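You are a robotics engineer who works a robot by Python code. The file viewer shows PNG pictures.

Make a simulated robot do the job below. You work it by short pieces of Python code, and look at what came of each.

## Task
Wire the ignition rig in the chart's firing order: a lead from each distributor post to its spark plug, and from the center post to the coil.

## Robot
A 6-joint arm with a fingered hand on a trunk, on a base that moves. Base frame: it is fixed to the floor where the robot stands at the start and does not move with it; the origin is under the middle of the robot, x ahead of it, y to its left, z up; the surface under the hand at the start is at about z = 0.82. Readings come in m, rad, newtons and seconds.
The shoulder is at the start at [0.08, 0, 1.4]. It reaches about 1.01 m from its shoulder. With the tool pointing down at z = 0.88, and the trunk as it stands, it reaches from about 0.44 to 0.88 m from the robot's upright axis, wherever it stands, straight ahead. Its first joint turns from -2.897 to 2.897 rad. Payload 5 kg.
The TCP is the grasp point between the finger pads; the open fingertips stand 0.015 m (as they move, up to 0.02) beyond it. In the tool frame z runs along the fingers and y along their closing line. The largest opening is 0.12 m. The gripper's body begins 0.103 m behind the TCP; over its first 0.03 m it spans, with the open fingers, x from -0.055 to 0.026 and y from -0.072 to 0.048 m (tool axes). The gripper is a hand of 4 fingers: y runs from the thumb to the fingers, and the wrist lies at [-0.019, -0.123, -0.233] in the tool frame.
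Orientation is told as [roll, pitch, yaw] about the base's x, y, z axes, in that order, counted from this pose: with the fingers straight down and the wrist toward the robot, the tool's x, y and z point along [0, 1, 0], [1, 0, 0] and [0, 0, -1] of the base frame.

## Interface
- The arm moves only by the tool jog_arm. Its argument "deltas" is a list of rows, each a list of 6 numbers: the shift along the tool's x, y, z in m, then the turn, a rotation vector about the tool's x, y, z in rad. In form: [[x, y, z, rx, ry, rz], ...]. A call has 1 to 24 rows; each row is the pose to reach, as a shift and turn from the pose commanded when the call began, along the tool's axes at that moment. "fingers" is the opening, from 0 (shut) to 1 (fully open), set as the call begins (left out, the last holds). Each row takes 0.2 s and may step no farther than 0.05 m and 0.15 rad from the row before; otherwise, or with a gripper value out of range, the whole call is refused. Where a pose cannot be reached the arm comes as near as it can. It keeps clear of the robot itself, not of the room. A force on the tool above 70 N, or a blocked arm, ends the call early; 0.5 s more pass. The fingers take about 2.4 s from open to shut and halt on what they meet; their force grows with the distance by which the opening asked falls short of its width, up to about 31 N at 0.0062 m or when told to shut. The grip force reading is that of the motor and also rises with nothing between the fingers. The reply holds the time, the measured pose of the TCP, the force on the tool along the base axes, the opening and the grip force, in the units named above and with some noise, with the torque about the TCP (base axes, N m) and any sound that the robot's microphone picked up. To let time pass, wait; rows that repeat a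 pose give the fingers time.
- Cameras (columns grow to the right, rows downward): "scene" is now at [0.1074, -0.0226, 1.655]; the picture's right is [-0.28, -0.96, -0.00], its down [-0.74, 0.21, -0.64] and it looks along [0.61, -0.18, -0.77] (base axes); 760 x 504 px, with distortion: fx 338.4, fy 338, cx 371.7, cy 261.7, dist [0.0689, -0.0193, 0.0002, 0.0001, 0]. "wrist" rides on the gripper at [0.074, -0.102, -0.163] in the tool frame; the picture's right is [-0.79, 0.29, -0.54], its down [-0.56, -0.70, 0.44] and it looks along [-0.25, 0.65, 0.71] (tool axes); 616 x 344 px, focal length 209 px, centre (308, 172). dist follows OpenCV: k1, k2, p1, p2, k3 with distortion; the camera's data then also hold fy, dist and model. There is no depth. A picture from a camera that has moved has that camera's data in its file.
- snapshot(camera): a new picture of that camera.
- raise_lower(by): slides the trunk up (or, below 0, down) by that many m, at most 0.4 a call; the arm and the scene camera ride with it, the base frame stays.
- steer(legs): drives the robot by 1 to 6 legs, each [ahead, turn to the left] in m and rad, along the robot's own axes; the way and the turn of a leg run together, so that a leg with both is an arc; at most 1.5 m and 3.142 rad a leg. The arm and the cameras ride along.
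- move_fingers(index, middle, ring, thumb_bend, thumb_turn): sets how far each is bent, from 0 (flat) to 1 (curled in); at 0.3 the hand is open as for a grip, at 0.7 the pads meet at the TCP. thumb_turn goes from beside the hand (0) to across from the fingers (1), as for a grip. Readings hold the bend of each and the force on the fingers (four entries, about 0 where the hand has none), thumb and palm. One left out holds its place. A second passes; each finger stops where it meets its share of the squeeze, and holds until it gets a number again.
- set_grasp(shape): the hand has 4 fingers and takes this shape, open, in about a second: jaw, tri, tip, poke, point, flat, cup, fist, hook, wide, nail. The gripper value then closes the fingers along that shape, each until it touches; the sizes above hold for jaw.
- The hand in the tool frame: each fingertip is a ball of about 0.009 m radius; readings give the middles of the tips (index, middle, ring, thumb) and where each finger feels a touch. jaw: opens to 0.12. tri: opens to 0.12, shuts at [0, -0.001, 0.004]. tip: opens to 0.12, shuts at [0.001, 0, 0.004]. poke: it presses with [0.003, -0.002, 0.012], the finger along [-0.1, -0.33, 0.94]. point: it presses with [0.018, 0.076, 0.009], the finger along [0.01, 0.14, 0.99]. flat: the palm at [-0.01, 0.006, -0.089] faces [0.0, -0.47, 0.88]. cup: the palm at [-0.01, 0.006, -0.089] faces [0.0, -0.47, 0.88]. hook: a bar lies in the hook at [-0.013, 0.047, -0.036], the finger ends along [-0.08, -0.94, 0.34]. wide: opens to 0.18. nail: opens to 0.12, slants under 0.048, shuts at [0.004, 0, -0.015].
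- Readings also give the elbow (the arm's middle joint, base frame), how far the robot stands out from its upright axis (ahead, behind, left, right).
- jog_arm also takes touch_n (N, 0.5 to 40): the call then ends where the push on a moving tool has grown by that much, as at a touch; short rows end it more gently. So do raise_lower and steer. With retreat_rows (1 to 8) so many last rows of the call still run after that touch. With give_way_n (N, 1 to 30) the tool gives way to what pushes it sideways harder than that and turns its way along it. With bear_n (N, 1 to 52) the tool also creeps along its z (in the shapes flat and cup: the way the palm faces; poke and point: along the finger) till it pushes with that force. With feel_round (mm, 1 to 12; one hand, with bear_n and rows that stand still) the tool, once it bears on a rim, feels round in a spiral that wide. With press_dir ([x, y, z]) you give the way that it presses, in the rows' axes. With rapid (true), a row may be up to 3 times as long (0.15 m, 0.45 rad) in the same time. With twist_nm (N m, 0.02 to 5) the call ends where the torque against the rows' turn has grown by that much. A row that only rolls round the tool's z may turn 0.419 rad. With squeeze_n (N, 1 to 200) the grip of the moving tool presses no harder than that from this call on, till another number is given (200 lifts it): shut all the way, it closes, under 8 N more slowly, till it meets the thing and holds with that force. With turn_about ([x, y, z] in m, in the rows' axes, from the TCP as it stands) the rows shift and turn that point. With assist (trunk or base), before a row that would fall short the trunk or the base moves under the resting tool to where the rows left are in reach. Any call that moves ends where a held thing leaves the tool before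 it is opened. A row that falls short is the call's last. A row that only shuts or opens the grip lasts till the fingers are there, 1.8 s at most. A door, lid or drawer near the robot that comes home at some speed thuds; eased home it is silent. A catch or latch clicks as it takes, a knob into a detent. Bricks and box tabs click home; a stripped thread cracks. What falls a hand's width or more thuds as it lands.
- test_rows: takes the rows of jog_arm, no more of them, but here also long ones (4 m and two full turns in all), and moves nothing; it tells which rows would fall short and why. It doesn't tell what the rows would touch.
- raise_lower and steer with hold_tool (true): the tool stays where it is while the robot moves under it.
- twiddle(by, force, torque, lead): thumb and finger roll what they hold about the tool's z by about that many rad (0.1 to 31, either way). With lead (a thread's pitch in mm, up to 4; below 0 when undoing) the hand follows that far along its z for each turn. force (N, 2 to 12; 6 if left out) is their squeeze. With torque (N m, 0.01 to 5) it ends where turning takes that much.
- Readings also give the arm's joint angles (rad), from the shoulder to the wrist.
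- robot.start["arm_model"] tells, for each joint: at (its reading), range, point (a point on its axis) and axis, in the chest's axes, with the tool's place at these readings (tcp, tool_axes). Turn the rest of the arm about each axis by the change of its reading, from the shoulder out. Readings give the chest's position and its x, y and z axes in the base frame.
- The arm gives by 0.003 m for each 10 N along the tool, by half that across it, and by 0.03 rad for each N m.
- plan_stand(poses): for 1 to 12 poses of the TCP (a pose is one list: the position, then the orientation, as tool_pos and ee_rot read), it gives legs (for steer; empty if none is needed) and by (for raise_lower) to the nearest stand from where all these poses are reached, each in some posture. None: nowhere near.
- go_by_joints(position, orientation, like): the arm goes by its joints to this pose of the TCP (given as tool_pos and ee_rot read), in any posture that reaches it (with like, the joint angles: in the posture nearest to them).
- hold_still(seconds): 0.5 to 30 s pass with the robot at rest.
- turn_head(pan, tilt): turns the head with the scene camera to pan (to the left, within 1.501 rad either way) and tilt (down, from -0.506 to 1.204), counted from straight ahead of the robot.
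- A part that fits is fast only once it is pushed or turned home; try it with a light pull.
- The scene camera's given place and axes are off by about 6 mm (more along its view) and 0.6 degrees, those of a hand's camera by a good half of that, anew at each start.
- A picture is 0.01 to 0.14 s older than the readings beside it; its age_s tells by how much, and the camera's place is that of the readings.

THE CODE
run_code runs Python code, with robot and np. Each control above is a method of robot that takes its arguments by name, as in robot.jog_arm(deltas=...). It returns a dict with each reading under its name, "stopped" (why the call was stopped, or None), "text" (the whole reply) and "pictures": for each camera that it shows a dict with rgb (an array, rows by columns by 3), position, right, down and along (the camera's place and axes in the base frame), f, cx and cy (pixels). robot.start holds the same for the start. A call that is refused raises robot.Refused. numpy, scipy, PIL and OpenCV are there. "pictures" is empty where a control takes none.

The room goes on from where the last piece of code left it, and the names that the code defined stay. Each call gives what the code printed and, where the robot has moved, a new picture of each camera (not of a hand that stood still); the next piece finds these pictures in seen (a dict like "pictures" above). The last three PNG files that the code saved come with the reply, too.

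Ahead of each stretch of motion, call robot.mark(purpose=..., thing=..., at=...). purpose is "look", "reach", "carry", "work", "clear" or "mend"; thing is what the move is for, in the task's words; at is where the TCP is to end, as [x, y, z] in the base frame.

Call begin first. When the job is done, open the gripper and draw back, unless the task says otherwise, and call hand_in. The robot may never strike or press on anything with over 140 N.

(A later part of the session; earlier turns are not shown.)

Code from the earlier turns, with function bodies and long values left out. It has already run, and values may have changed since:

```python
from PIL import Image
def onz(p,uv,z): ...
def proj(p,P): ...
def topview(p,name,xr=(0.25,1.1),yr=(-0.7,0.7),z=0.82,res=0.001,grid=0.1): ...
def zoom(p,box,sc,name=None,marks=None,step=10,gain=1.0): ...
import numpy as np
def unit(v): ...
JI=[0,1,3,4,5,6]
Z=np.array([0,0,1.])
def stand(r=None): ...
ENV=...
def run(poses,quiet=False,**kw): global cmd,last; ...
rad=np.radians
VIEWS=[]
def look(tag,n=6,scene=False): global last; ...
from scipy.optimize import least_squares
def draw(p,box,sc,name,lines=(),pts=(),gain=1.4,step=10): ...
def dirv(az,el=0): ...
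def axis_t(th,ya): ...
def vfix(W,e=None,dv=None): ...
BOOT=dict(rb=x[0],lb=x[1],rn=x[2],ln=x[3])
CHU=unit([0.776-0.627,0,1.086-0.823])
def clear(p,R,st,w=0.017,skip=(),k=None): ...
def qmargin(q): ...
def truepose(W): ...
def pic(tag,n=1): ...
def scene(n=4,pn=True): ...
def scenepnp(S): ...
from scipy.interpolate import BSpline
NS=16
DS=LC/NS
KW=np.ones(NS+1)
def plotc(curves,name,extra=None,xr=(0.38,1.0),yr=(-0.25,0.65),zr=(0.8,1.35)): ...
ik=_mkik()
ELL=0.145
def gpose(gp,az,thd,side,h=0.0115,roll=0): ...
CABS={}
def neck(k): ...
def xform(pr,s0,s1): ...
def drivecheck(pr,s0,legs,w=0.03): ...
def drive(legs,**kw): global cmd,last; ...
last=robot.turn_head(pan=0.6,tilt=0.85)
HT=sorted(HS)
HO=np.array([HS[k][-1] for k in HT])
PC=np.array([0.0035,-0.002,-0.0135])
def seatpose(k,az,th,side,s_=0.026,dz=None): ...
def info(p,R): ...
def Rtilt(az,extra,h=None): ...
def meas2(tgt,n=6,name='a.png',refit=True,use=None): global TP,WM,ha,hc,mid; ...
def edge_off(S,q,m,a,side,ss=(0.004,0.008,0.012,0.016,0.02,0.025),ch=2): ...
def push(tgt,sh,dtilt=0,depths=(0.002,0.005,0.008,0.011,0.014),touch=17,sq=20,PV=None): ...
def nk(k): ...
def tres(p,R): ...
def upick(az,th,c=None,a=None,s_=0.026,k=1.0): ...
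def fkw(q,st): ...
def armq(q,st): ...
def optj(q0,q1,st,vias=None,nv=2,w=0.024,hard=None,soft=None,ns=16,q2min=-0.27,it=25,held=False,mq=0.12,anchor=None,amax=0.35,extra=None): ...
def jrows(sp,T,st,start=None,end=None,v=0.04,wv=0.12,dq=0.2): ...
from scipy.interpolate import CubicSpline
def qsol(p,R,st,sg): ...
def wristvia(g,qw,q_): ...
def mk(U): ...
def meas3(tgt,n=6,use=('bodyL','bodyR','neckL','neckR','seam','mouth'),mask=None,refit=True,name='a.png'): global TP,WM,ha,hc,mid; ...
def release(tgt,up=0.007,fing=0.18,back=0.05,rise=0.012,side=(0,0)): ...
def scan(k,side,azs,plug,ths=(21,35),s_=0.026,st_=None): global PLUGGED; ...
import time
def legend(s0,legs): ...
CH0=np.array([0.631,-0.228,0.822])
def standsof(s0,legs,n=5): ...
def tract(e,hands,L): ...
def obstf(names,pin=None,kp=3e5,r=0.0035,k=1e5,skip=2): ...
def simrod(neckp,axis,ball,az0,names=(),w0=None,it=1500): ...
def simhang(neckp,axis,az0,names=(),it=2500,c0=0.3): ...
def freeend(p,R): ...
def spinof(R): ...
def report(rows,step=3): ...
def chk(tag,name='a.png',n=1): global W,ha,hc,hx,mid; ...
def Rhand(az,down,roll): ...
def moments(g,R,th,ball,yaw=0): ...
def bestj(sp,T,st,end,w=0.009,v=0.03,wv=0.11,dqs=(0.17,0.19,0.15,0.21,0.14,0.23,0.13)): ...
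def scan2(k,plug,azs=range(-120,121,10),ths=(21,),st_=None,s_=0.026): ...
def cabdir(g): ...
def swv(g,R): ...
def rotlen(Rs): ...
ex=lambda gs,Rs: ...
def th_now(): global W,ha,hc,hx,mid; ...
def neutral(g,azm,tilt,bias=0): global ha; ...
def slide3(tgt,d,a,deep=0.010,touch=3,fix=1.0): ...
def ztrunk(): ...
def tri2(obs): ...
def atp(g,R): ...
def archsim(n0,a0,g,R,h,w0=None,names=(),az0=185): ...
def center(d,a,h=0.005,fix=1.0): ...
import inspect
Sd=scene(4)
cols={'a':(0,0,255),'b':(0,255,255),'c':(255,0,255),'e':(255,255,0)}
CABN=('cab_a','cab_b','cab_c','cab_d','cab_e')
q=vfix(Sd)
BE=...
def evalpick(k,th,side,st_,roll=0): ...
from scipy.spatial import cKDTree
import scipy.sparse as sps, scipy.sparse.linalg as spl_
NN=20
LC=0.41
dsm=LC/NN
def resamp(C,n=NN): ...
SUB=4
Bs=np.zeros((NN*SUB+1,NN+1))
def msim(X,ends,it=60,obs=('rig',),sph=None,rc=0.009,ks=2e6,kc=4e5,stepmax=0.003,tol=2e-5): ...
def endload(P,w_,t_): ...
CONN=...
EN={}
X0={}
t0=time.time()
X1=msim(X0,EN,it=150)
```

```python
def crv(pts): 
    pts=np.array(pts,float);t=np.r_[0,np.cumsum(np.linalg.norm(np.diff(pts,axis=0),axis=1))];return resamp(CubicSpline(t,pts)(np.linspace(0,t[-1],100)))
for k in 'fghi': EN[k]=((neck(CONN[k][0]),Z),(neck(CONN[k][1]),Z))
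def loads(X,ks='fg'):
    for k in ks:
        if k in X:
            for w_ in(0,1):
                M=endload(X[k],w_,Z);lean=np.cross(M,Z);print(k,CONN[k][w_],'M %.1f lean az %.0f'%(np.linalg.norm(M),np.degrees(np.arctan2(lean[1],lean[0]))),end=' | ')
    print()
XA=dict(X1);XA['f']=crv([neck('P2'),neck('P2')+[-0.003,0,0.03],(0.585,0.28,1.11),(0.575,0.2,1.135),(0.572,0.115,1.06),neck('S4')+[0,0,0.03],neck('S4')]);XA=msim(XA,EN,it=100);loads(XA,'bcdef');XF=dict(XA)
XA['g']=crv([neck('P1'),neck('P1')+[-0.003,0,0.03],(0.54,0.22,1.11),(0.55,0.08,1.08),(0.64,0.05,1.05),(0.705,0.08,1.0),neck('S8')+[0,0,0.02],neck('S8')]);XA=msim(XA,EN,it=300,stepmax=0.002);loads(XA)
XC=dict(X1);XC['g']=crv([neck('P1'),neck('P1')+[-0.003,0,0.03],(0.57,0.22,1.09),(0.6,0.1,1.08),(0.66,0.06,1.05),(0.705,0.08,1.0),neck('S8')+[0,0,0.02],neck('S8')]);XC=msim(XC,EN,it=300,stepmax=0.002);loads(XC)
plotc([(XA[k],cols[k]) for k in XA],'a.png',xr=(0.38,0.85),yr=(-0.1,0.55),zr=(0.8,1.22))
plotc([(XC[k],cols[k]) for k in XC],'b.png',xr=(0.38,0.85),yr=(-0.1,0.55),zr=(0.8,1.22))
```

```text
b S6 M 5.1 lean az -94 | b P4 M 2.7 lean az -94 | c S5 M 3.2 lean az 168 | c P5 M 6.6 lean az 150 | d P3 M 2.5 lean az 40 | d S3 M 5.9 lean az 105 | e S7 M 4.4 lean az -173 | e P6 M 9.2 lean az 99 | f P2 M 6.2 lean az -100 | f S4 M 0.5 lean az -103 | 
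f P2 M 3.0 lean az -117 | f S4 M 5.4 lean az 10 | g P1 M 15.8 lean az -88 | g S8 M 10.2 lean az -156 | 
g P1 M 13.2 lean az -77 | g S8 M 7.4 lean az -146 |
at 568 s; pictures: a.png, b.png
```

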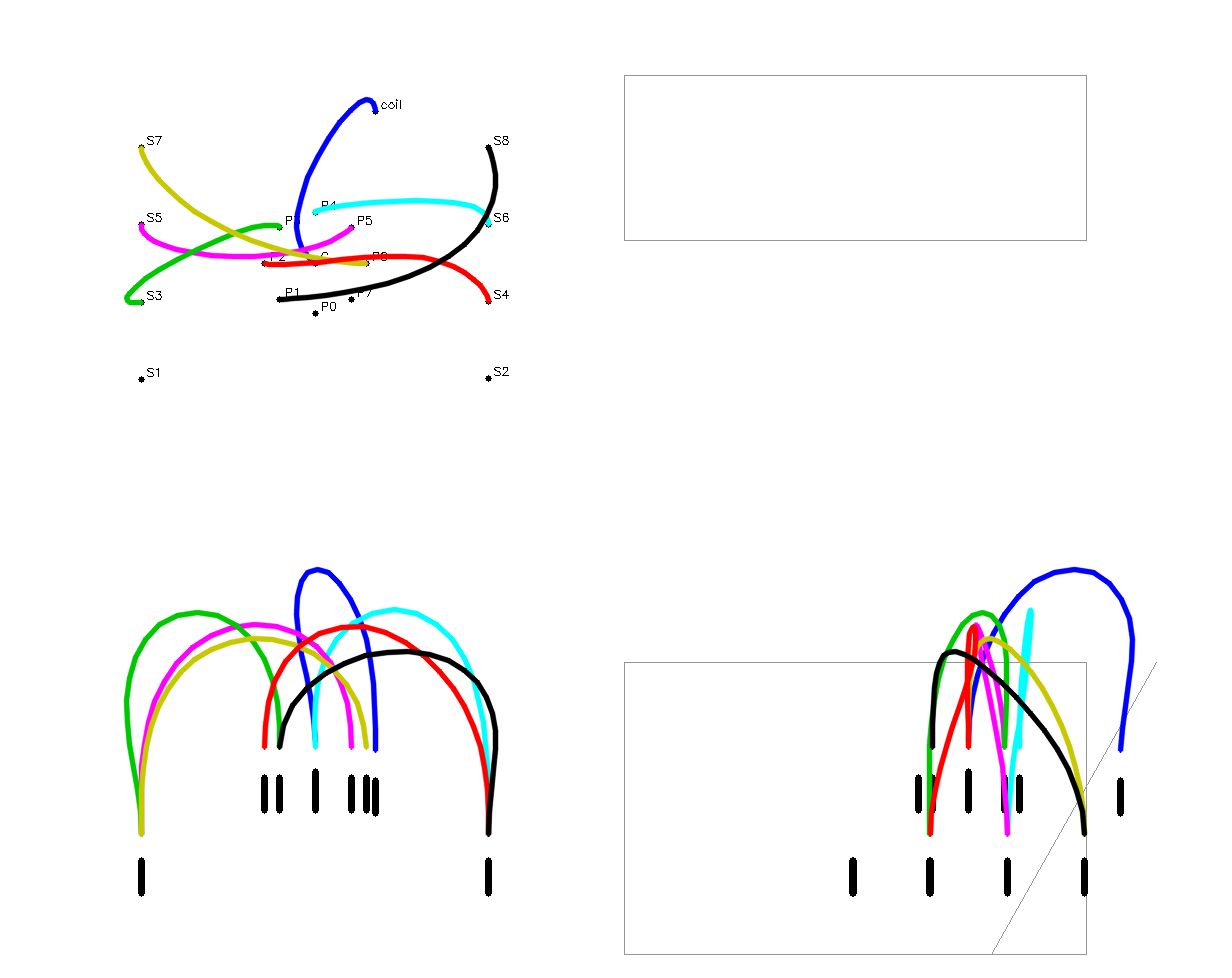

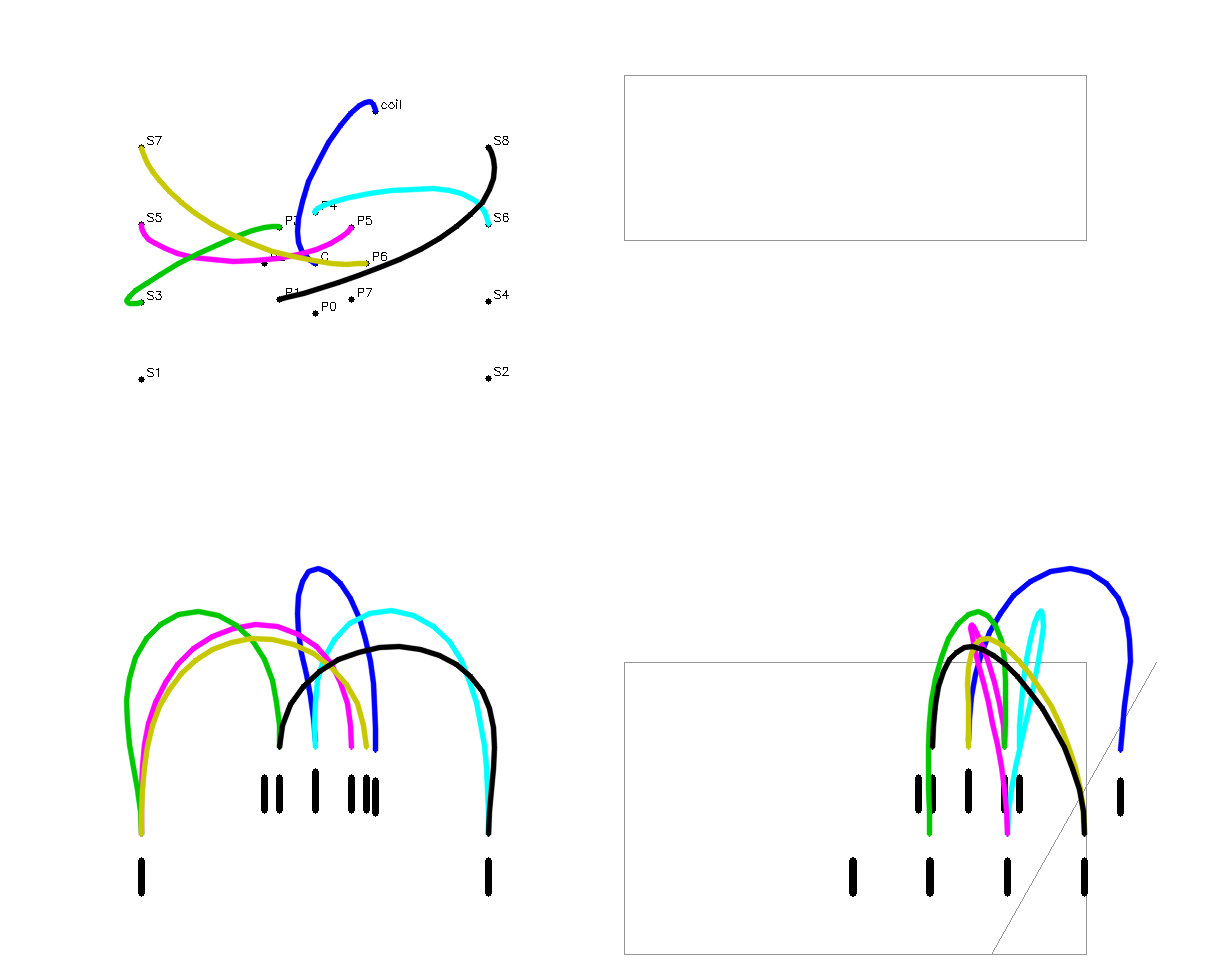

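```python
st=stand()
def pickclear(gp,az,th,side,st_,w=0.025):
    p,R=gpose(np.array(gp),az,th,side,h=0.0105);kk=ik(p,R,st_,False)
    if not kk: return -9,(-9,'','')
    m=max(min(qmargin(x[0]),x[0][1]+0.27,(x[0][3]-0.2)) for x in kk)
    return m,clear(p,R,st_,w,skip=('table','foot'),k=kk)[0]
for L,T in((0.39,0),(0.37,0.2),(0.36,0.4),(0.3,0),(0.28,0.3)):
    s1=legend(st,[[L,T]]);print('leg',L,T,np.round(s1,3))
    for k in('Hl','Il','El'):
        c,a=BE[k];o=[]
        for th in(-15,-20,-25,-30,-35,-40):
            b=max([(e[1][0],e[1][1],z,e[0]) for z in(1.4,1.45,1.5,1.55) for e in [pickclear(c-a*0.026,np.arctan2(a[1],a[0]),th,-1,(*s1[:3],z))] if e[0]>0.05] or [(-9,'',0,0)])
            o.append('%d:%d%s@%.2f'%(th,b[0]*1000,b[1][-1:],b[2]))
        print('   ',k,' '.join(o))
```

```text
leg 0.39 0 [ 0.317 -0.025 -0.433  1.552]
    Hl -15:-4t@1.55 -20:9t@1.55 -25:23t@1.55 -30:42t@1.55 -35:19b@1.50 -40:13b@1.50
    Il -15:-22t@1.50 -20:-22t@1.50 -25:-21t@1.50 -30:-16t@1.50 -35:0t@1.50 -40:-31t@1.45
    El -15:-18t@1.55 -20:-1t@1.55 -25:6b@1.55 -30:-7b@1.55 -35:-19b@1.55 -40:-26b@1.55
leg 0.37 0.2 [ 0.312  0.018 -0.233  1.552]
    Hl -15:6t@1.55 -20:18t@1.55 -25:32t@1.55 -30:31b@1.55 -35:31b@1.55 -40:-13b@1.50
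    Il -15:-21t@1.50 -20:-22t@1.50 -25:-22t@1.50 -30:-16t@1.50 -35:-5t@1.50 -40:-13t@1.45
    El -15:-18t@1.55 -20:-1t@1.55 -25:0b@1.55 -30:-14b@1.55 -35:-25b@1.55 -40:-31b@1.55
leg 0.36 0.4 [ 0.311  0.056 -0.033  1.552]
    Hl -15:18t@1.55 -20:23b@1.55 -25:15b@1.55 -30:9b@1.55 -35:6b@1.55 -40:9b@1.55
    Il -15:-16t@1.50 -20:-16t@1.50 -25:-12t@1.50 -30:-5t@1.50 -35:5t@1.50 -40:22r@1.50
    El -15:-18t@1.55 -20:-1t@1.55 -25:-6b@1.55 -30:-20b@1.55 -35:-30b@1.55 -40:-34b@1.50
leg 0.3 0 [ 0.235  0.013 -0.433  1.552]
    Hl -15:-1t@1.45 -20:12t@1.45 -25:19b@1.45 -30:11b@1.45 -35:7b@1.45 -40:-29b@1.40
    Il -15:-35t@1.40 -20:-35t@1.40 -25:-33t@1.40 -30:-9000@0.00 -35:-9000@0.00 -40:-9000@0.00
    El -15:-18t@1.55 -20:-1t@1.55 -25:1b@1.55 -30:-13b@1.55 -35:-24b@1.55 -40:-31b@1.50
leg 0.28 0.3 [ 0.231  0.061 -0.133  1.552]
    Hl -15:24t@1.50 -20:0b@1.45 -25:-9b@1.45 -30:-18b@1.45 -35:-26b@1.45 -40:-32b@1.45
    Il -15:-27t@1.40 -20:-29t@1.40 -25:-23t@1.40 -30:-12t@1.40 -35:-9000@0.00 -40:-9000@0.00
    El -15:-18t@1.55 -20:-1t@1.55 -25:-5b@1.55 -30:-19b@1.55 -35:-29b@1.55 -40:-34b@1.50
at 568 s; pictures: none, as the robot has not moved
```

```python
c,a=BE['El'];res=[]
for x in(0.2,0.25,0.29,0.32):
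  for y in(-0.12,-0.08,-0.04,0.0):
    for h in(-0.433,-0.8):
      for z in(1.5,1.55):
        for th in(-22,-25,-28,-31):
            st_=(x,y,h,z);p,R=gpose(c-a*0.026,np.arctan2(a[1],a[0]),th,-1,h=0.0105);kk=ik(p,R,st_,False)
            if not kk: continue
            m=max(min(qmargin(u[0]),u[0][1]+0.27) for u in kk)
            if m<0.05: continue
            cl={n:(d,pt) for d,n,pt in clear(p,R,st_,0.025,k=kk)}
            res.append((min(cl['chart'][0],cl['cab_b'][0]+0.008),st_,th,cl['chart'],cl['cab_b'],cl['rig'],round(m,2)))
res.sort(key=lambda r:-r[0])
for r in res[:12]: print(r)
print()
for r in [r for r in res if r[1][:3]==(0.32,-0.04,-0.433)]: print(r)
```

```text
(0.0172, (0.32, -0.12, -0.8, 1.55), -28, (0.0198, 'fore'), (0.0092, 'fore'), (0.0279, 'cam'), np.float64(0.48))
(0.0159, (0.29, -0.12, -0.8, 1.55), -28, (0.0218, 'fore'), (0.0079, 'fore'), (0.0279, 'cam'), np.float64(0.56))
(0.0159, (0.32, -0.12, -0.8, 1.5), -28, (0.0174, 'fore'), (0.0079, 'fore'), (0.0279, 'cam'), np.float64(0.44))
(0.0158, (0.32, -0.12, -0.433, 1.55), -28, (0.0205, 'fore'), (0.0078, 'fore'), (0.0279, 'cam'), np.float64(0.4))
(0.015, (0.2, -0.12, -0.433, 1.5), -25, (0.015, 'wrist'), (0.0111, 'fore'), (0.0314, 'cam'), np.float64(0.65))
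(0.015, (0.2, -0.12, -0.433, 1.55), -25, (0.015, 'wrist'), (0.0133, 'fore'), (0.0314, 'cam'), np.float64(0.68))
(0.015, (0.2, -0.12, -0.8, 1.5), -25, (0.015, 'wrist'), (0.0129, 'fore'), (0.0314, 'cam'), np.float64(0.74))
(0.015, (0.2, -0.12, -0.8, 1.55), -25, (0.015, 'wrist'), (0.0156, 'fore'), (0.0314, 'cam'), np.float64(0.42))
(0.015, (0.2, -0.08, -0.433, 1.5), -25, (0.015, 'wrist'), (0.0075, 'fore'), (0.0314, 'cam'), np.float64(0.61))
(0.015, (0.2, -0.08, -0.433, 1.55), -25, (0.015, 'wrist'), (0.0098, 'fore'), (0.0314, 'cam'), np.float64(0.67))
(0.015, (0.2, -0.08, -0.8, 1.5), -25, (0.015, 'wrist'), (0.0094, 'fore'), (0.0314, 'cam'), np.float64(0.68))
(0.015, (0.2, -0.08, -0.8, 1.55), -25, (0.015, 'wrist'), (0.0119, 'fore'), (0.0314, 'cam'), np.float64(0.6))

(0.015, (0.32, -0.04, -0.433, 1.55), -25, (0.015, 'wrist'), (0.0084, 'fore'), (0.0314, 'cam'), np.float64(0.29))
(0.014700000000000001, (0.32, -0.04, -0.433, 1.5), -25, (0.015, 'wrist'), (0.0067, 'fore'), (0.0314, 'cam'), np.float64(0.26))
(0.0075, (0.32, -0.04, -0.433, 1.55), -28, (0.0248, 'wrist'), (-0.0005, 'fore'), (0.0279, 'cam'), np.float64(0.31))
(0.005900000000000001, (0.32, -0.04, -0.433, 1.5), -28, (0.0248, 'wrist'), (-0.0021, 'fore'), (0.0279, 'cam'), np.float64(0.27))
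(0.0051, (0.32, -0.04, -0.433, 1.5), -22, (0.0051, 'wrist'), (0.0159, 'fore'), (0.0358, 'cam'), np.float64(0.25))
(0.0051, (0.32, -0.04, -0.433, 1.55), -22, (0.0051, 'wrist'), (0.0176, 'fore'), (0.0358, 'cam'), np.float64(0.28))
(-0.0008000000000000004, (0.32, -0.04, -0.433, 1.55), -31, (0.0344, 'wrist'), (-0.0088, 'fore'), (0.0257, 'cam'), np.float64(0.32))
(-0.0023, (0.32, -0.04, -0.433, 1.5), -31, (0.0328, 'fore'), (-0.0103, 'fore'), (0.0257, 'cam'), np.float64(0.29))
at 568 s; pictures: none, as the robot has not moved
```

```python
st=stand();stF=legend(st,[[0.36,-0.2]]);stR=legend(stF,[[-0.37,0]]);print(np.round(stF,3),np.round(stR,3))
c,a=BE['El'];azE=np.arctan2(a[1],a[0])
hx=np.array([0.0095,-0.002,-0.013,rad(22),0]);ha=axis_t(hx[3],0);hc=PC+ha*0.026
def sols(nm,pr,st_,w=0.01):
    kk=ik(*pr,st_,False);print(nm,[(np.round(u[0][JI],2).tolist(),round(float(qmargin(u[0])),2)) for u in kk],clear(*pr,st_,w,skip=('table',))[:3])
sols('pick',gpose(c-a*0.026,azE,-25,-1,h=0.0105),stF,0.025)
sols('above',gpose(c-a*0.026,azE,-25,-1,h=0.38),stF,0.025)
for g in((0.90,0.17),(0.91,0.19),(0.93,0.19),(0.92,0.21)): sols('fix'+str(g),gpose(np.array(g),azE,22,-1,h=0.0105),stF)
for g,azm,t in(((0.88,0.17,1.3),90,90),((0.85,0.13,1.6),70,85),((0.82,0.1,1.6),50,80)): sols('neutral'+str(g),neutral(g,azm,t),stF);print('    ',info(*neutral(g,azm,t)))
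for g,azm,t in(((0.50,0.315,1.30),26,74),((0.505,0.325,1.17),22,52),((0.55,0.335,1.065),17,32)): sols('neutral'+str(g),neutral(g,azm,t),stR);print('    ',info(*neutral(g,azm,t)))
for az in(-50,-60,-70,-80): sols('P2 %d'%az,seatpose('P2',az,22,-1),stR)
print(last['joint angles'])
```

```text
[ 0.272 -0.044 -0.633  1.552] [-0.026  0.175 -0.633  1.552]
pick [([-0.98, 0.18, 1.13, -0.73, -0.9, 0.54], 0.45), ([-0.98, 0.18, 1.13, 2.42, 0.9, -2.6], 0.4)] [(-0.0022, 'foot', 'thumb'), (0.0087, 'cab_b', 'fore'), (0.015, 'chart', 'wrist')]
above [([-0.98, 0.34, 2.05, -0.56, -1.8, -0.11], 0.21), ([-0.98, 0.34, 2.05, 2.58, 1.8, 3.03], -0.03)] [(0.1127, 'chart', 'thumb'), (0.1599, 'cab_b', 'fore'), (0.24, 'door', 'index')]
fix(0.9, 0.17) [([-0.98, 0.32, 0.9, 0.17, -0.49, 0.35], 0.59), ([-0.98, 0.32, 0.9, -2.97, 0.49, -2.79], -0.11)] [(0.0105, 'cab_b', 'fore'), (0.0174, 'chart', 'fore'), (0.0224, 'rig', 'cam')]
fix(0.91, 0.19) [([-1.01, 0.38, 0.81, 0.13, -0.45, 0.41], 0.65), ([-1.01, 0.38, 0.81, -3.01, 0.45, -2.74], -0.14)] [(0.0015, 'cab_b', 'fore'), (0.0234, 'rig', 'cam'), (0.0268, 'cab_a', 'cam')]
fix(0.93, 0.19) [([-1.0, 0.45, 0.67, 0.18, -0.4, 0.35], 0.64), ([-1.0, 0.45, 0.67, -2.97, 0.4, -2.79], -0.1)] [(0.0157, 'cab_b', 'fore'), (0.0278, 'chart', 'fore'), (0.0423, 'rig', 'cam')]
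fix(0.92, 0.21) [([-1.04, 0.45, 0.69, 0.1, -0.4, 0.46], 0.65), ([-1.04, 0.45, 0.69, -3.04, 0.4, -2.68], -0.18)] [(-0.0011, 'cab_b', 'fore'), (0.0331, 'rig', 'cam'), (0.0366, 'cab_a', 'cam')]
neutral(0.88, 0.17, 1.3) [([-1.06, 0.01, 1.77, -3.07, -0.44, 3.05], -0.2), ([-1.06, 0.01, 1.77, 0.08, 0.44, -0.09], 0.28)] [(0.0438, 'cab_b', 'cam'), (0.1015, 'chart', 'fore'), (0.1258, 'cab_a', 'cam')]
     boot azm 90 tilt 90 | fingers az 22 down 0
neutral(0.85, 0.13, 1.6) [([-1.19, 0.37, 2.39, -0.66, -0.64, 0.18], 0.17), ([-1.19, 0.37, 2.39, 2.48, 0.64, -2.96], 0.04)] [(0.1674, 'cab_b', 'fore'), (0.2342, 'cab_e', 'fore'), (0.2362, 'rig', 'fore')]
     boot azm 70 tilt 85 | fingers az 2 down 2
neutral(0.82, 0.1, 1.6) [([-1.34, 0.39, 2.42, -1.14, -0.82, 0.17], 0.15), ([-1.34, 0.39, 2.42, 2.0, 0.82, -2.97], 0.03)] [(0.1653, 'cab_b', 'fore'), (0.2215, 'cab_e', 'fore'), (0.2246, 'rig', 'fore')]
     boot azm 50 tilt 80 | fingers az -18 down 4
neutral(0.5, 0.315, 1.3) [([-1.5, 0.06, 1.82, -2.04, -1.31, 1.07], 0.33), ([-1.5, 0.06, 1.82, 1.1, 1.31, -2.07], 0.33)] [(0.1862, 'cab_d', 'thumb'), (0.1901, 'cab_e', 'thumb'), (0.1919, 'cab_c', 'thumb')]
     boot azm 26 tilt 74 | fingers az -43 down 6
neutral(0.505, 0.325, 1.17) [([-1.54, 0.06, 1.6, -1.85, -1.39, 0.9], 0.33), ([-1.54, 0.06, 1.6, 1.29, 1.39, -2.24], 0.33)] [(0.1132, 'cab_d', 'index'), (0.1189, 'cab_e', 'itip'), (0.1199, 'cab_c', 'itip')]
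     boot azm 22 tilt 52 | fingers az -50 down 13
neutral(0.55, 0.335, 1.065) [([-1.48, 0.22, 1.24, -1.66, -1.4, 0.79], 0.49), ([-1.48, 0.22, 1.24, 1.49, 1.4, -2.36], 0.49)] [(0.0271, 'cab_d', 'index'), (0.0411, 'cab_c', 'index'), (0.0578, 'cab_e', 'index')]
     boot azm 17 tilt 32 | fingers az -61 down 19
P2 -50 [([-1.25, 0.15, 1.37, -1.21, -0.83, 0.03], 0.42), ([-1.25, 0.15, 1.37, 1.93, 0.83, -3.11], -0.11)] [(0.0063, 'rig', 'thumb'), (0.0235, 'cab_d', 'palm'), (0.031, 'cab_a', 'thumb')]
P2 -60 [([-1.3, 0.24, 1.24, -1.27, -1.03, 0.16], 0.51), ([-1.3, 0.24, 1.24, 1.87, 1.03, -2.98], 0.02)] [(0.0063, 'rig', 'thumb'), (0.0188, 'cab_d', 'palm'), (0.0337, 'cab_e', 'palm')]
P2 -70 [([-1.32, 0.35, 1.08, -1.3, -1.2, 0.28], 0.62), ([-1.32, 0.35, 1.08, 1.84, 1.2, -2.86], 0.14)] [(0.0072, 'rig', 'thumb'), (0.0172, 'cab_d', 'palm'), (0.0247, 'cab_e', 'palm')]
P2 -80 [([-1.33, 0.49, 0.86, -1.3, -1.36, 0.41], 0.65), ([-1.33, 0.49, 0.86, 1.84, 1.36, -2.73], 0.27)] [(0.007, 'rig', 'index'), (0.0125, 'cab_d', 'palm'), (0.0157, 'cab_e', 'palm')]
[-1.22, 0.051, 0.0, 1.316, -1.464, -0.438, 0.391]
at 568 s; pictures: none, as the robot has not moved
```

```python
pA=gpose(c-a*0.026+[0.015,0,0],azE,-25,-1,h=0.39);pT=xform(pA,stF,st)
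q0=np.array(last['joint angles']);q1=qsol(*pT,st,-1)
sp,T=optj(q0,q1,st,nv=2,w=0.025,soft={n:0.035 for n in CABN})
rows,k=bestj(sp,T,st,pT,w=0.025,v=0.04,wv=0.13)
for p,R in rows[::3]: print(np.round(p,3),end=' ')
print();drivecheck(pT,st,[[0.36,-0.2]]);
```

```text
cost 1.07 in 7s
rows 12 joint margin 0.21 (11, 5) max dq 0.14 end q [-0.97  0.39  0.    2.02 -0.56 -1.8  -0.12] 
 clear [(0.0249, 'cab_d', 'itip', 1), (0.0355, 'rig', 'itip', 0), (0.0437, 'cab_c', 'index', 7), (0.0557, 'cab_e', 'index', 8), (0.0689, 'cab_a', 'index', 8), (0.111, 'table', 'cam', 0)]
[0.553 0.424 0.955] [0.555 0.384 1.018] [0.551 0.342 1.088] [0.553 0.298 1.163] 
drive end [ 0.272 -0.044 -0.633  1.552] tcp [ 0.881 -0.025  1.197] [(0.0667, 'cab_b', 'ttip'), (0.0892, 'cab_e', 'itip'), (0.0908, 'cab_a', 'index'), (0.091, 'cab_c', 'itip')]
at 568 s; pictures: none, as the robot has not moved
```

```python
sp,T=optj(q0,q1,st,nv=2,w=0.025,soft={n:0.06 for n in CABN},extra=lambda gs,Rs:np.maximum(0,gs[:,0]-0.515)*(gs[:,2]<1.1)*np.clip(np.arange(len(gs))/3,0,1)*100)
rows,k=bestj(sp,T,st,pT,w=0.025,v=0.04,wv=0.13)
for p,R in rows[::2]: print(np.round(p,3),end=' ')
assert k['worst'][0][0]>0.025 and k['dq']<0.3
robot.mark(purpose="reach",thing="spare lead behind the chart (for plug 4)",at=[0.866,-0.015,0.85])
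r=run(rows,fingers=0.21)
r=drive([[0.36,-0.2]])
```

```text
cost 1.21 in 9s
rows 12 joint margin 0.21 (11, 5) max dq 0.16 end q [-0.97  0.39  0.    2.02 -0.56 -1.8  -0.12] 
 clear [(0.0345, 'cab_d', 'itip', 0), (0.0408, 'rig', 'itip', 0), (0.0678, 'cab_c', 'index', 8), (0.0743, 'cab_e', 'index', 9), (0.0852, 'cab_a', 'index', 9), (0.1153, 'table', 'cam', 0)]
[0.546 0.424 0.956] [0.525 0.396 1.006] [0.523 0.365 1.056] [0.524 0.342 1.098] [0.53  0.319 1.141] [0.551 0.286 1.187] t 570.8 stop None pos [0.5547 0.2798 1.1978] err [-1.4  1.6  1.2] [0.001 0.003 0.004] F [1.1, 0.5, -0.6] w 0.0252 gf 0.0
   {"joints allow a turn about the tool's z of": [1.047, -0.698]}
stand [ 0.2779 -0.0461 -0.6275  1.5509] None
t 573.9 stop None pos [ 0.8875 -0.0223  1.1986] err [0.6 1.6 3.5] [-0.003  0.003  0.004] F [-0.3, -0.5, 0.1] w 0.0252 gf 0.0
at 574 s; pictures: scene, wrist
```

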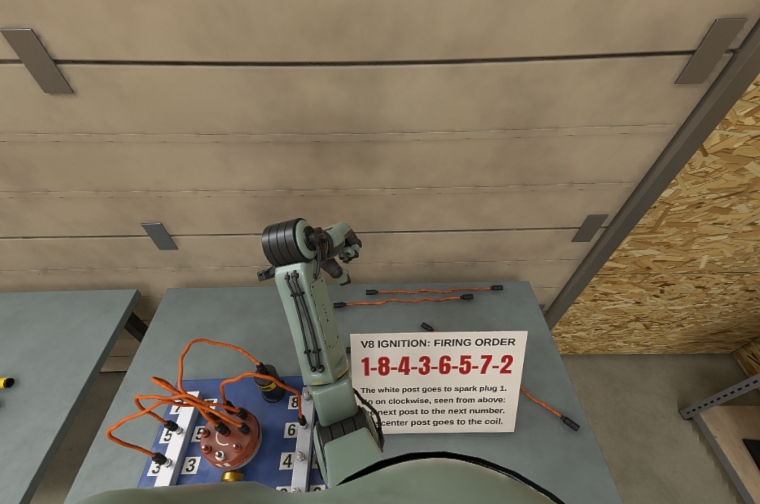

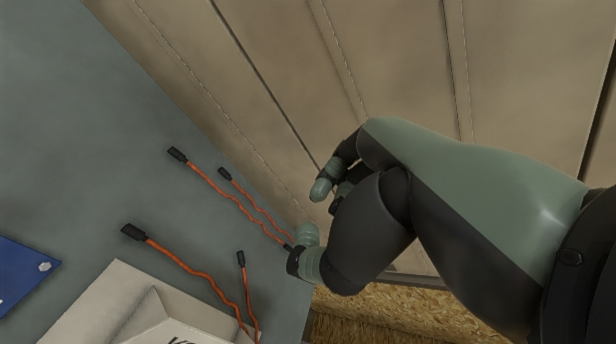

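```python
st=stand();Sf=scene(4);print(scenepnp(Sf));W1=pic('E0',4)
zoom(Sf,(90,320,330,504),5,'a.png');zoom(W1,(0,130,320,344),4,'b.png',gain=1.2)
q=vfix(Sf)
for nm,uv in(('Dl',(422,324.5)),('Dl2',(432,329))): print(nm,onz(q,np.array(uv,float),0.829))
q1_=vfix(W1)
for nm,uv in(('El',(122,229)),('El2',(145,237.5)),('Dl',(239.5,251)),('Hl',(169,150)),('foot',(115,259)),('foot2',(243,320))): print(nm,onz(q1_,np.array(uv,float),0.829 if nm[0]!='f' else 0.824))
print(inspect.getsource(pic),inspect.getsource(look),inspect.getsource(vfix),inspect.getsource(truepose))
```

```text
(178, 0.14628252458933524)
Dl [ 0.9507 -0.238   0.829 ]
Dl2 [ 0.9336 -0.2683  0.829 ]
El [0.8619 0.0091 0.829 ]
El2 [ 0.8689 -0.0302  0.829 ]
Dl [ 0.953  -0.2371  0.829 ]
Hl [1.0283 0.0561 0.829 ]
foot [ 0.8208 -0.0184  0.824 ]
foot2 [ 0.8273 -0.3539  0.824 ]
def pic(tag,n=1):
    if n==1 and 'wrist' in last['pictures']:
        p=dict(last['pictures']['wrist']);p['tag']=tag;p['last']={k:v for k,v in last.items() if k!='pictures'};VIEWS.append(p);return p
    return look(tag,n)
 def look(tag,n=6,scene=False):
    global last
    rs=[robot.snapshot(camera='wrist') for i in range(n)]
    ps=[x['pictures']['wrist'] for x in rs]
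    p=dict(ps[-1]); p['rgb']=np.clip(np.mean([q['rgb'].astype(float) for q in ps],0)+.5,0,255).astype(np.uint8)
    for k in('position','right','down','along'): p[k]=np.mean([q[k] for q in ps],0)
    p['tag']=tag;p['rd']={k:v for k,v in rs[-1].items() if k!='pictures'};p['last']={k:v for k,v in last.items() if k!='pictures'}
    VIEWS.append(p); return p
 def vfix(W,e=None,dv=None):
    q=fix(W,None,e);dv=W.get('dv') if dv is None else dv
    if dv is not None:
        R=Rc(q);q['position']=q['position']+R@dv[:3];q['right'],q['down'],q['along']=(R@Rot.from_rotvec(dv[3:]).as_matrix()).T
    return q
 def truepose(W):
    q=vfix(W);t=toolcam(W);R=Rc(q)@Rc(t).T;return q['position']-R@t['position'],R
at 574 s; pictures: a.png, b.png
```

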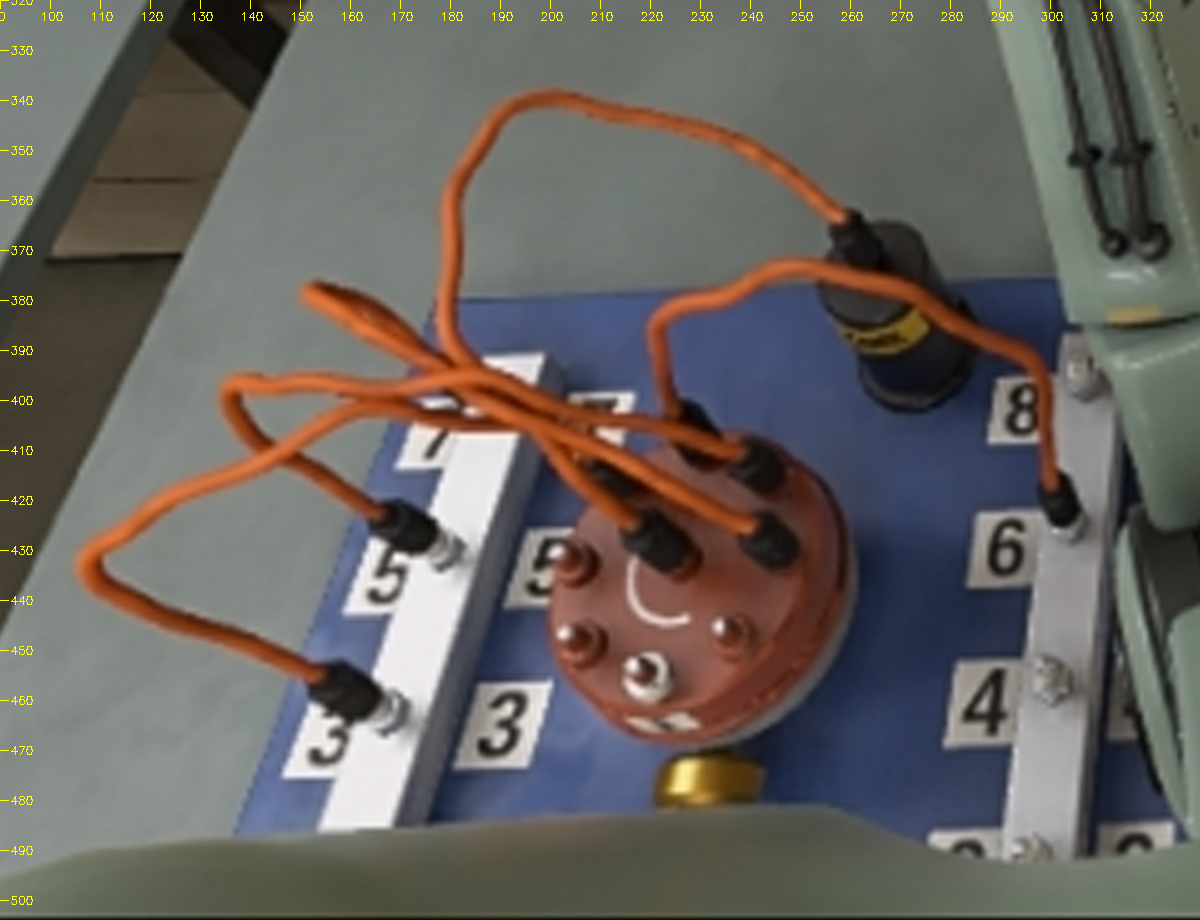

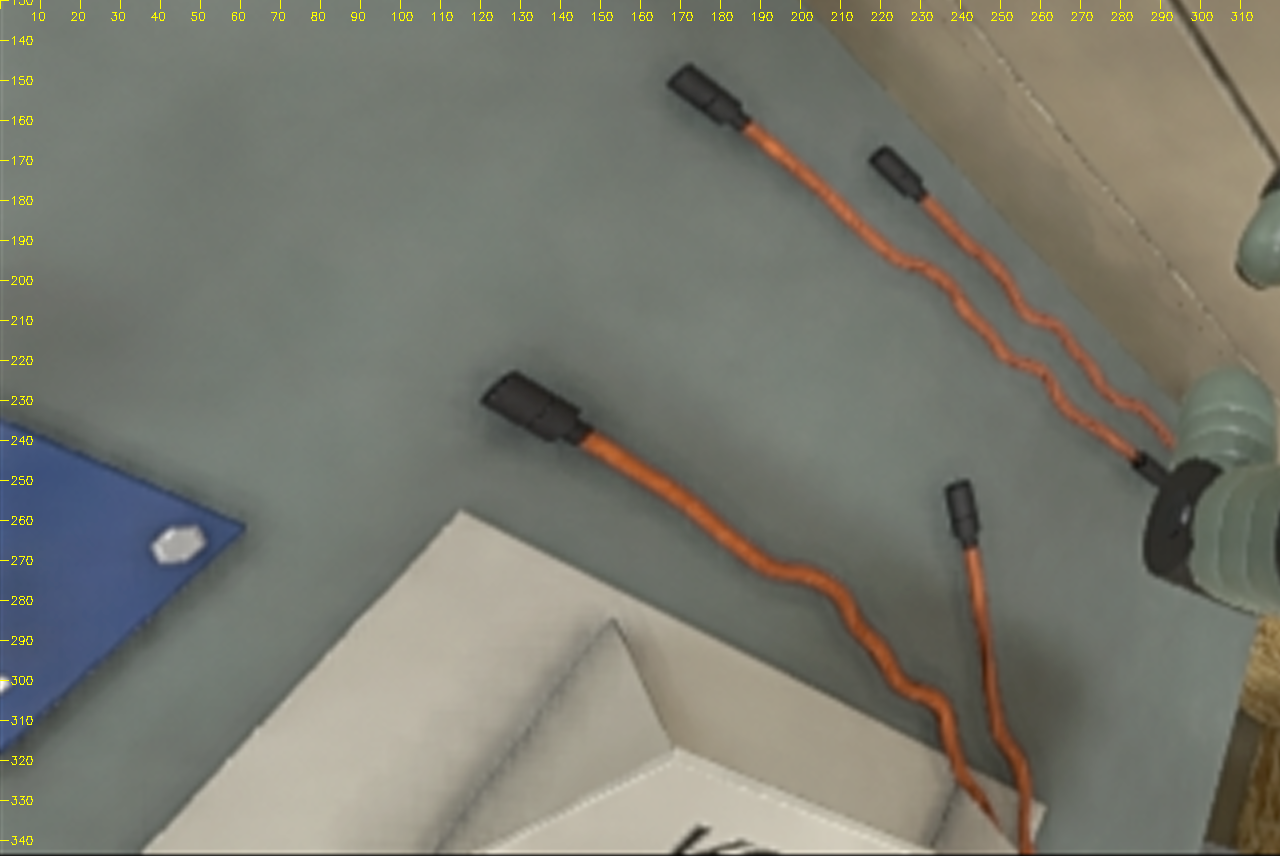

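```python
topview(q1_,'a.png',xr=(0.6,1.15),yr=(-0.65,0.15),z=0.824,res=0.0007);
for i,v in enumerate(VIEWS):
    t=v.get('last',{}).get('t',0)
    if 385<t<435: print(i,v['tag'],t,np.round(v['position'],2),end=' ; ')
for n in('S44','S47','Sm','S61','SFw','S64','Sold'): print(n,np.round(globals()[n]['position'],2))
```

```text
127 preG 385.9 [0.3  0.1  0.82] ; 128 preG2 387.8 [0.32 0.11 0.81] ; 129 gripG 389.8 [0.33 0.1  0.81] ; 130 x 392.8 [0.51 0.05 1.03] ; 131 mP6 392.8 [0.51 0.05 1.03] ; 132 m6 392.8 [0.51 0.05 1.03] ; 133 m3P6 394.1 [0.5  0.06 1.01] ; 134 m3P6 396.0 [0.5  0.06 1.  ] ; 135 m3P6 397.4 [0.5  0.06 0.99] ; 136 doneP6 399.9 [0.45 0.03 1.04] ; 137 preC 407.7 [ 0.47 -0.58  1.05] ; 138 hovC 409.2 [ 0.54 -0.58  1.01] ; 139 grip 413.8 [ 0.54 -0.58  0.99] ; 140 liftC 417.6 [ 0.25 -0.59  1.15] ; 141 liftC2 419.9 [ 0.17 -0.62  1.16] ; 142 backC 427.2 [ 0.36 -0.09  1.2 ] ; 143 sqC 431.2 [0.43 0.01 1.03] ; 144 sqC2 434.0 [ 0.43 -0.02  0.99] ; S44 [0.25 0.15 1.76]
S47 [0.25 0.15 1.76]
Sm [0.25 0.15 1.76]
S61 [0.25 0.15 1.76]
SFw [ 0.43 -0.02  1.81]
S64 [0.14 0.11 1.81]
Sold [0.14 0.11 1.81]
at 574 s; pictures: a.png
```

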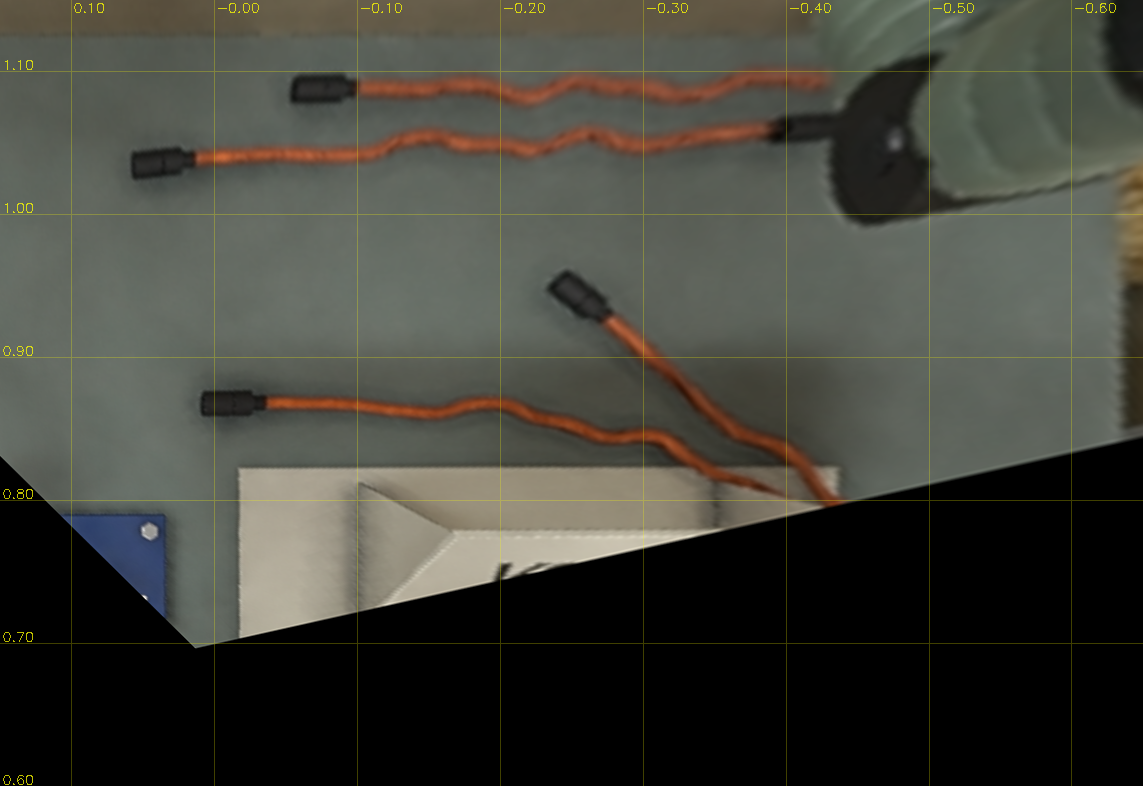

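```python
def fitpts(views,e0,e1,uvs,init,L=0.41,name=None):
    "fit an arch to hand-picked polylines (one per view)"
    k=3;nc=8;n=nc+4;kn=np.r_[[0]*k,np.linspace(0,1,n-k+1),[1]*k];Bm=BSpline.design_matrix(np.linspace(0,1,60),kn,k).toarray()
    I=resamp(init,59);x0=np.linalg.lstsq(Bm,I,rcond=None)[0][1:-1].ravel();Qs=[vfix(v) for v in views]
    PL=[resamp(np.c_[np.array(u,float),np.zeros(len(u))],150)[:,:2] for u in uvs]
    def curve(x): return Bm@np.vstack([e0,x.reshape(-1,3),e1])
    def res(x):
        C=curve(x);r=[]
        for q_,pl in zip(Qs,PL):
            U=proj(q_,resamp(C,240));D=np.linalg.norm(U[:,None]-pl[None,::4],axis=2);r.append(D.min(0));r.append(np.linalg.norm(U[::4,None]-pl[None],axis=2).min(1))
        r.append((np.linalg.norm(np.diff(C,axis=0),axis=1)-L/59)/0.0008);r.append(np.diff(C,2,axis=0).ravel()/0.0009)
        return np.concatenate(r)
    return curve(least_squares(res,x0,x_scale=0.01,max_nfev=40).x)
UV={'a':([(362,296),(356,279),(347,263),(344.5,245),(347,235),(352,233),(362,240),(375,248),(388.5,264)],[(217,424),(205,416),(197,405),(184,394),(179.5,384),(180,360),(188,345),(199,339.5),(215,343),(238,349),(258,363)]),
'b':([(417,310),(423,293),(424.5,282),(418,273),(411,263),(396,256.5),(385,261),(374,263),(369,270),(366,285)],[(300,416),(299,400),(295,391),(284,387),(274,379),(260,376.5),(249,373),(236,378),(223,382),(221.5,388),(224,401)]),
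'c':([(316,295),(311.5,280),(311,266),(315,261),(330,261.5),(345,265),(358,274),(376,290)],[(165,422),(148,411),(138,404),(135.5,398),(140,396.5),(160,396.5),(175,397),(186,395),(200,401),(220,405),(237,410)]),
'e':([(322.5,278),(321,262),(322,253),(335,257),(346,264),(358,277),(379,300)],[(181,395),(165,386),(152,378),(160,380),(172,387),(185,398),(205,407),(222,415),(241,425)]),
'd':([(354,287),(350,278),(342,270),(335,264),(320,268),(310,270),(299,277),(297.5,285),(303,299),(310,314)],[(210,412),(197,405),(182,404),(165,401),(155,404),(140,412),(118,421),(108,431),(110,438),(128,446),(154,455)])}
NC={}
for k in 'abcde':
    u,v=CONN[k];NC[k]=fitpts([Sd,Sf],neck(u),neck(v),UV[k],X0[k])
ims=[draw(S_,bx,4,None,lines=[(proj(vfix(S_),NC[k]),cols[k]) for k in NC],gain=1.0) for S_,bx in((Sd,(270,215,460,365)),(Sf,(95,330,315,480)))]
Image.fromarray(np.hstack(ims)).save('b.png')
plotc([(NC[k],cols[k]) for k in NC],'a.png',xr=(0.38,0.85),yr=(-0.1,0.55),zr=(0.8,1.22))
ch=np.array([CH0+[0,y,0]+CHU*h for y,h in((-.21,0),(.21,0),(.21,.305),(-.21,.305),(-.21,0))])
draw(Sf,(290,310,550,450),4,'c.png',lines=[(proj(vfix(Sf),resamp(ch,200)),(0,255,0))],gain=1.0);
```

```text
at 574 s; pictures: b.png, a.png, c.png
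```

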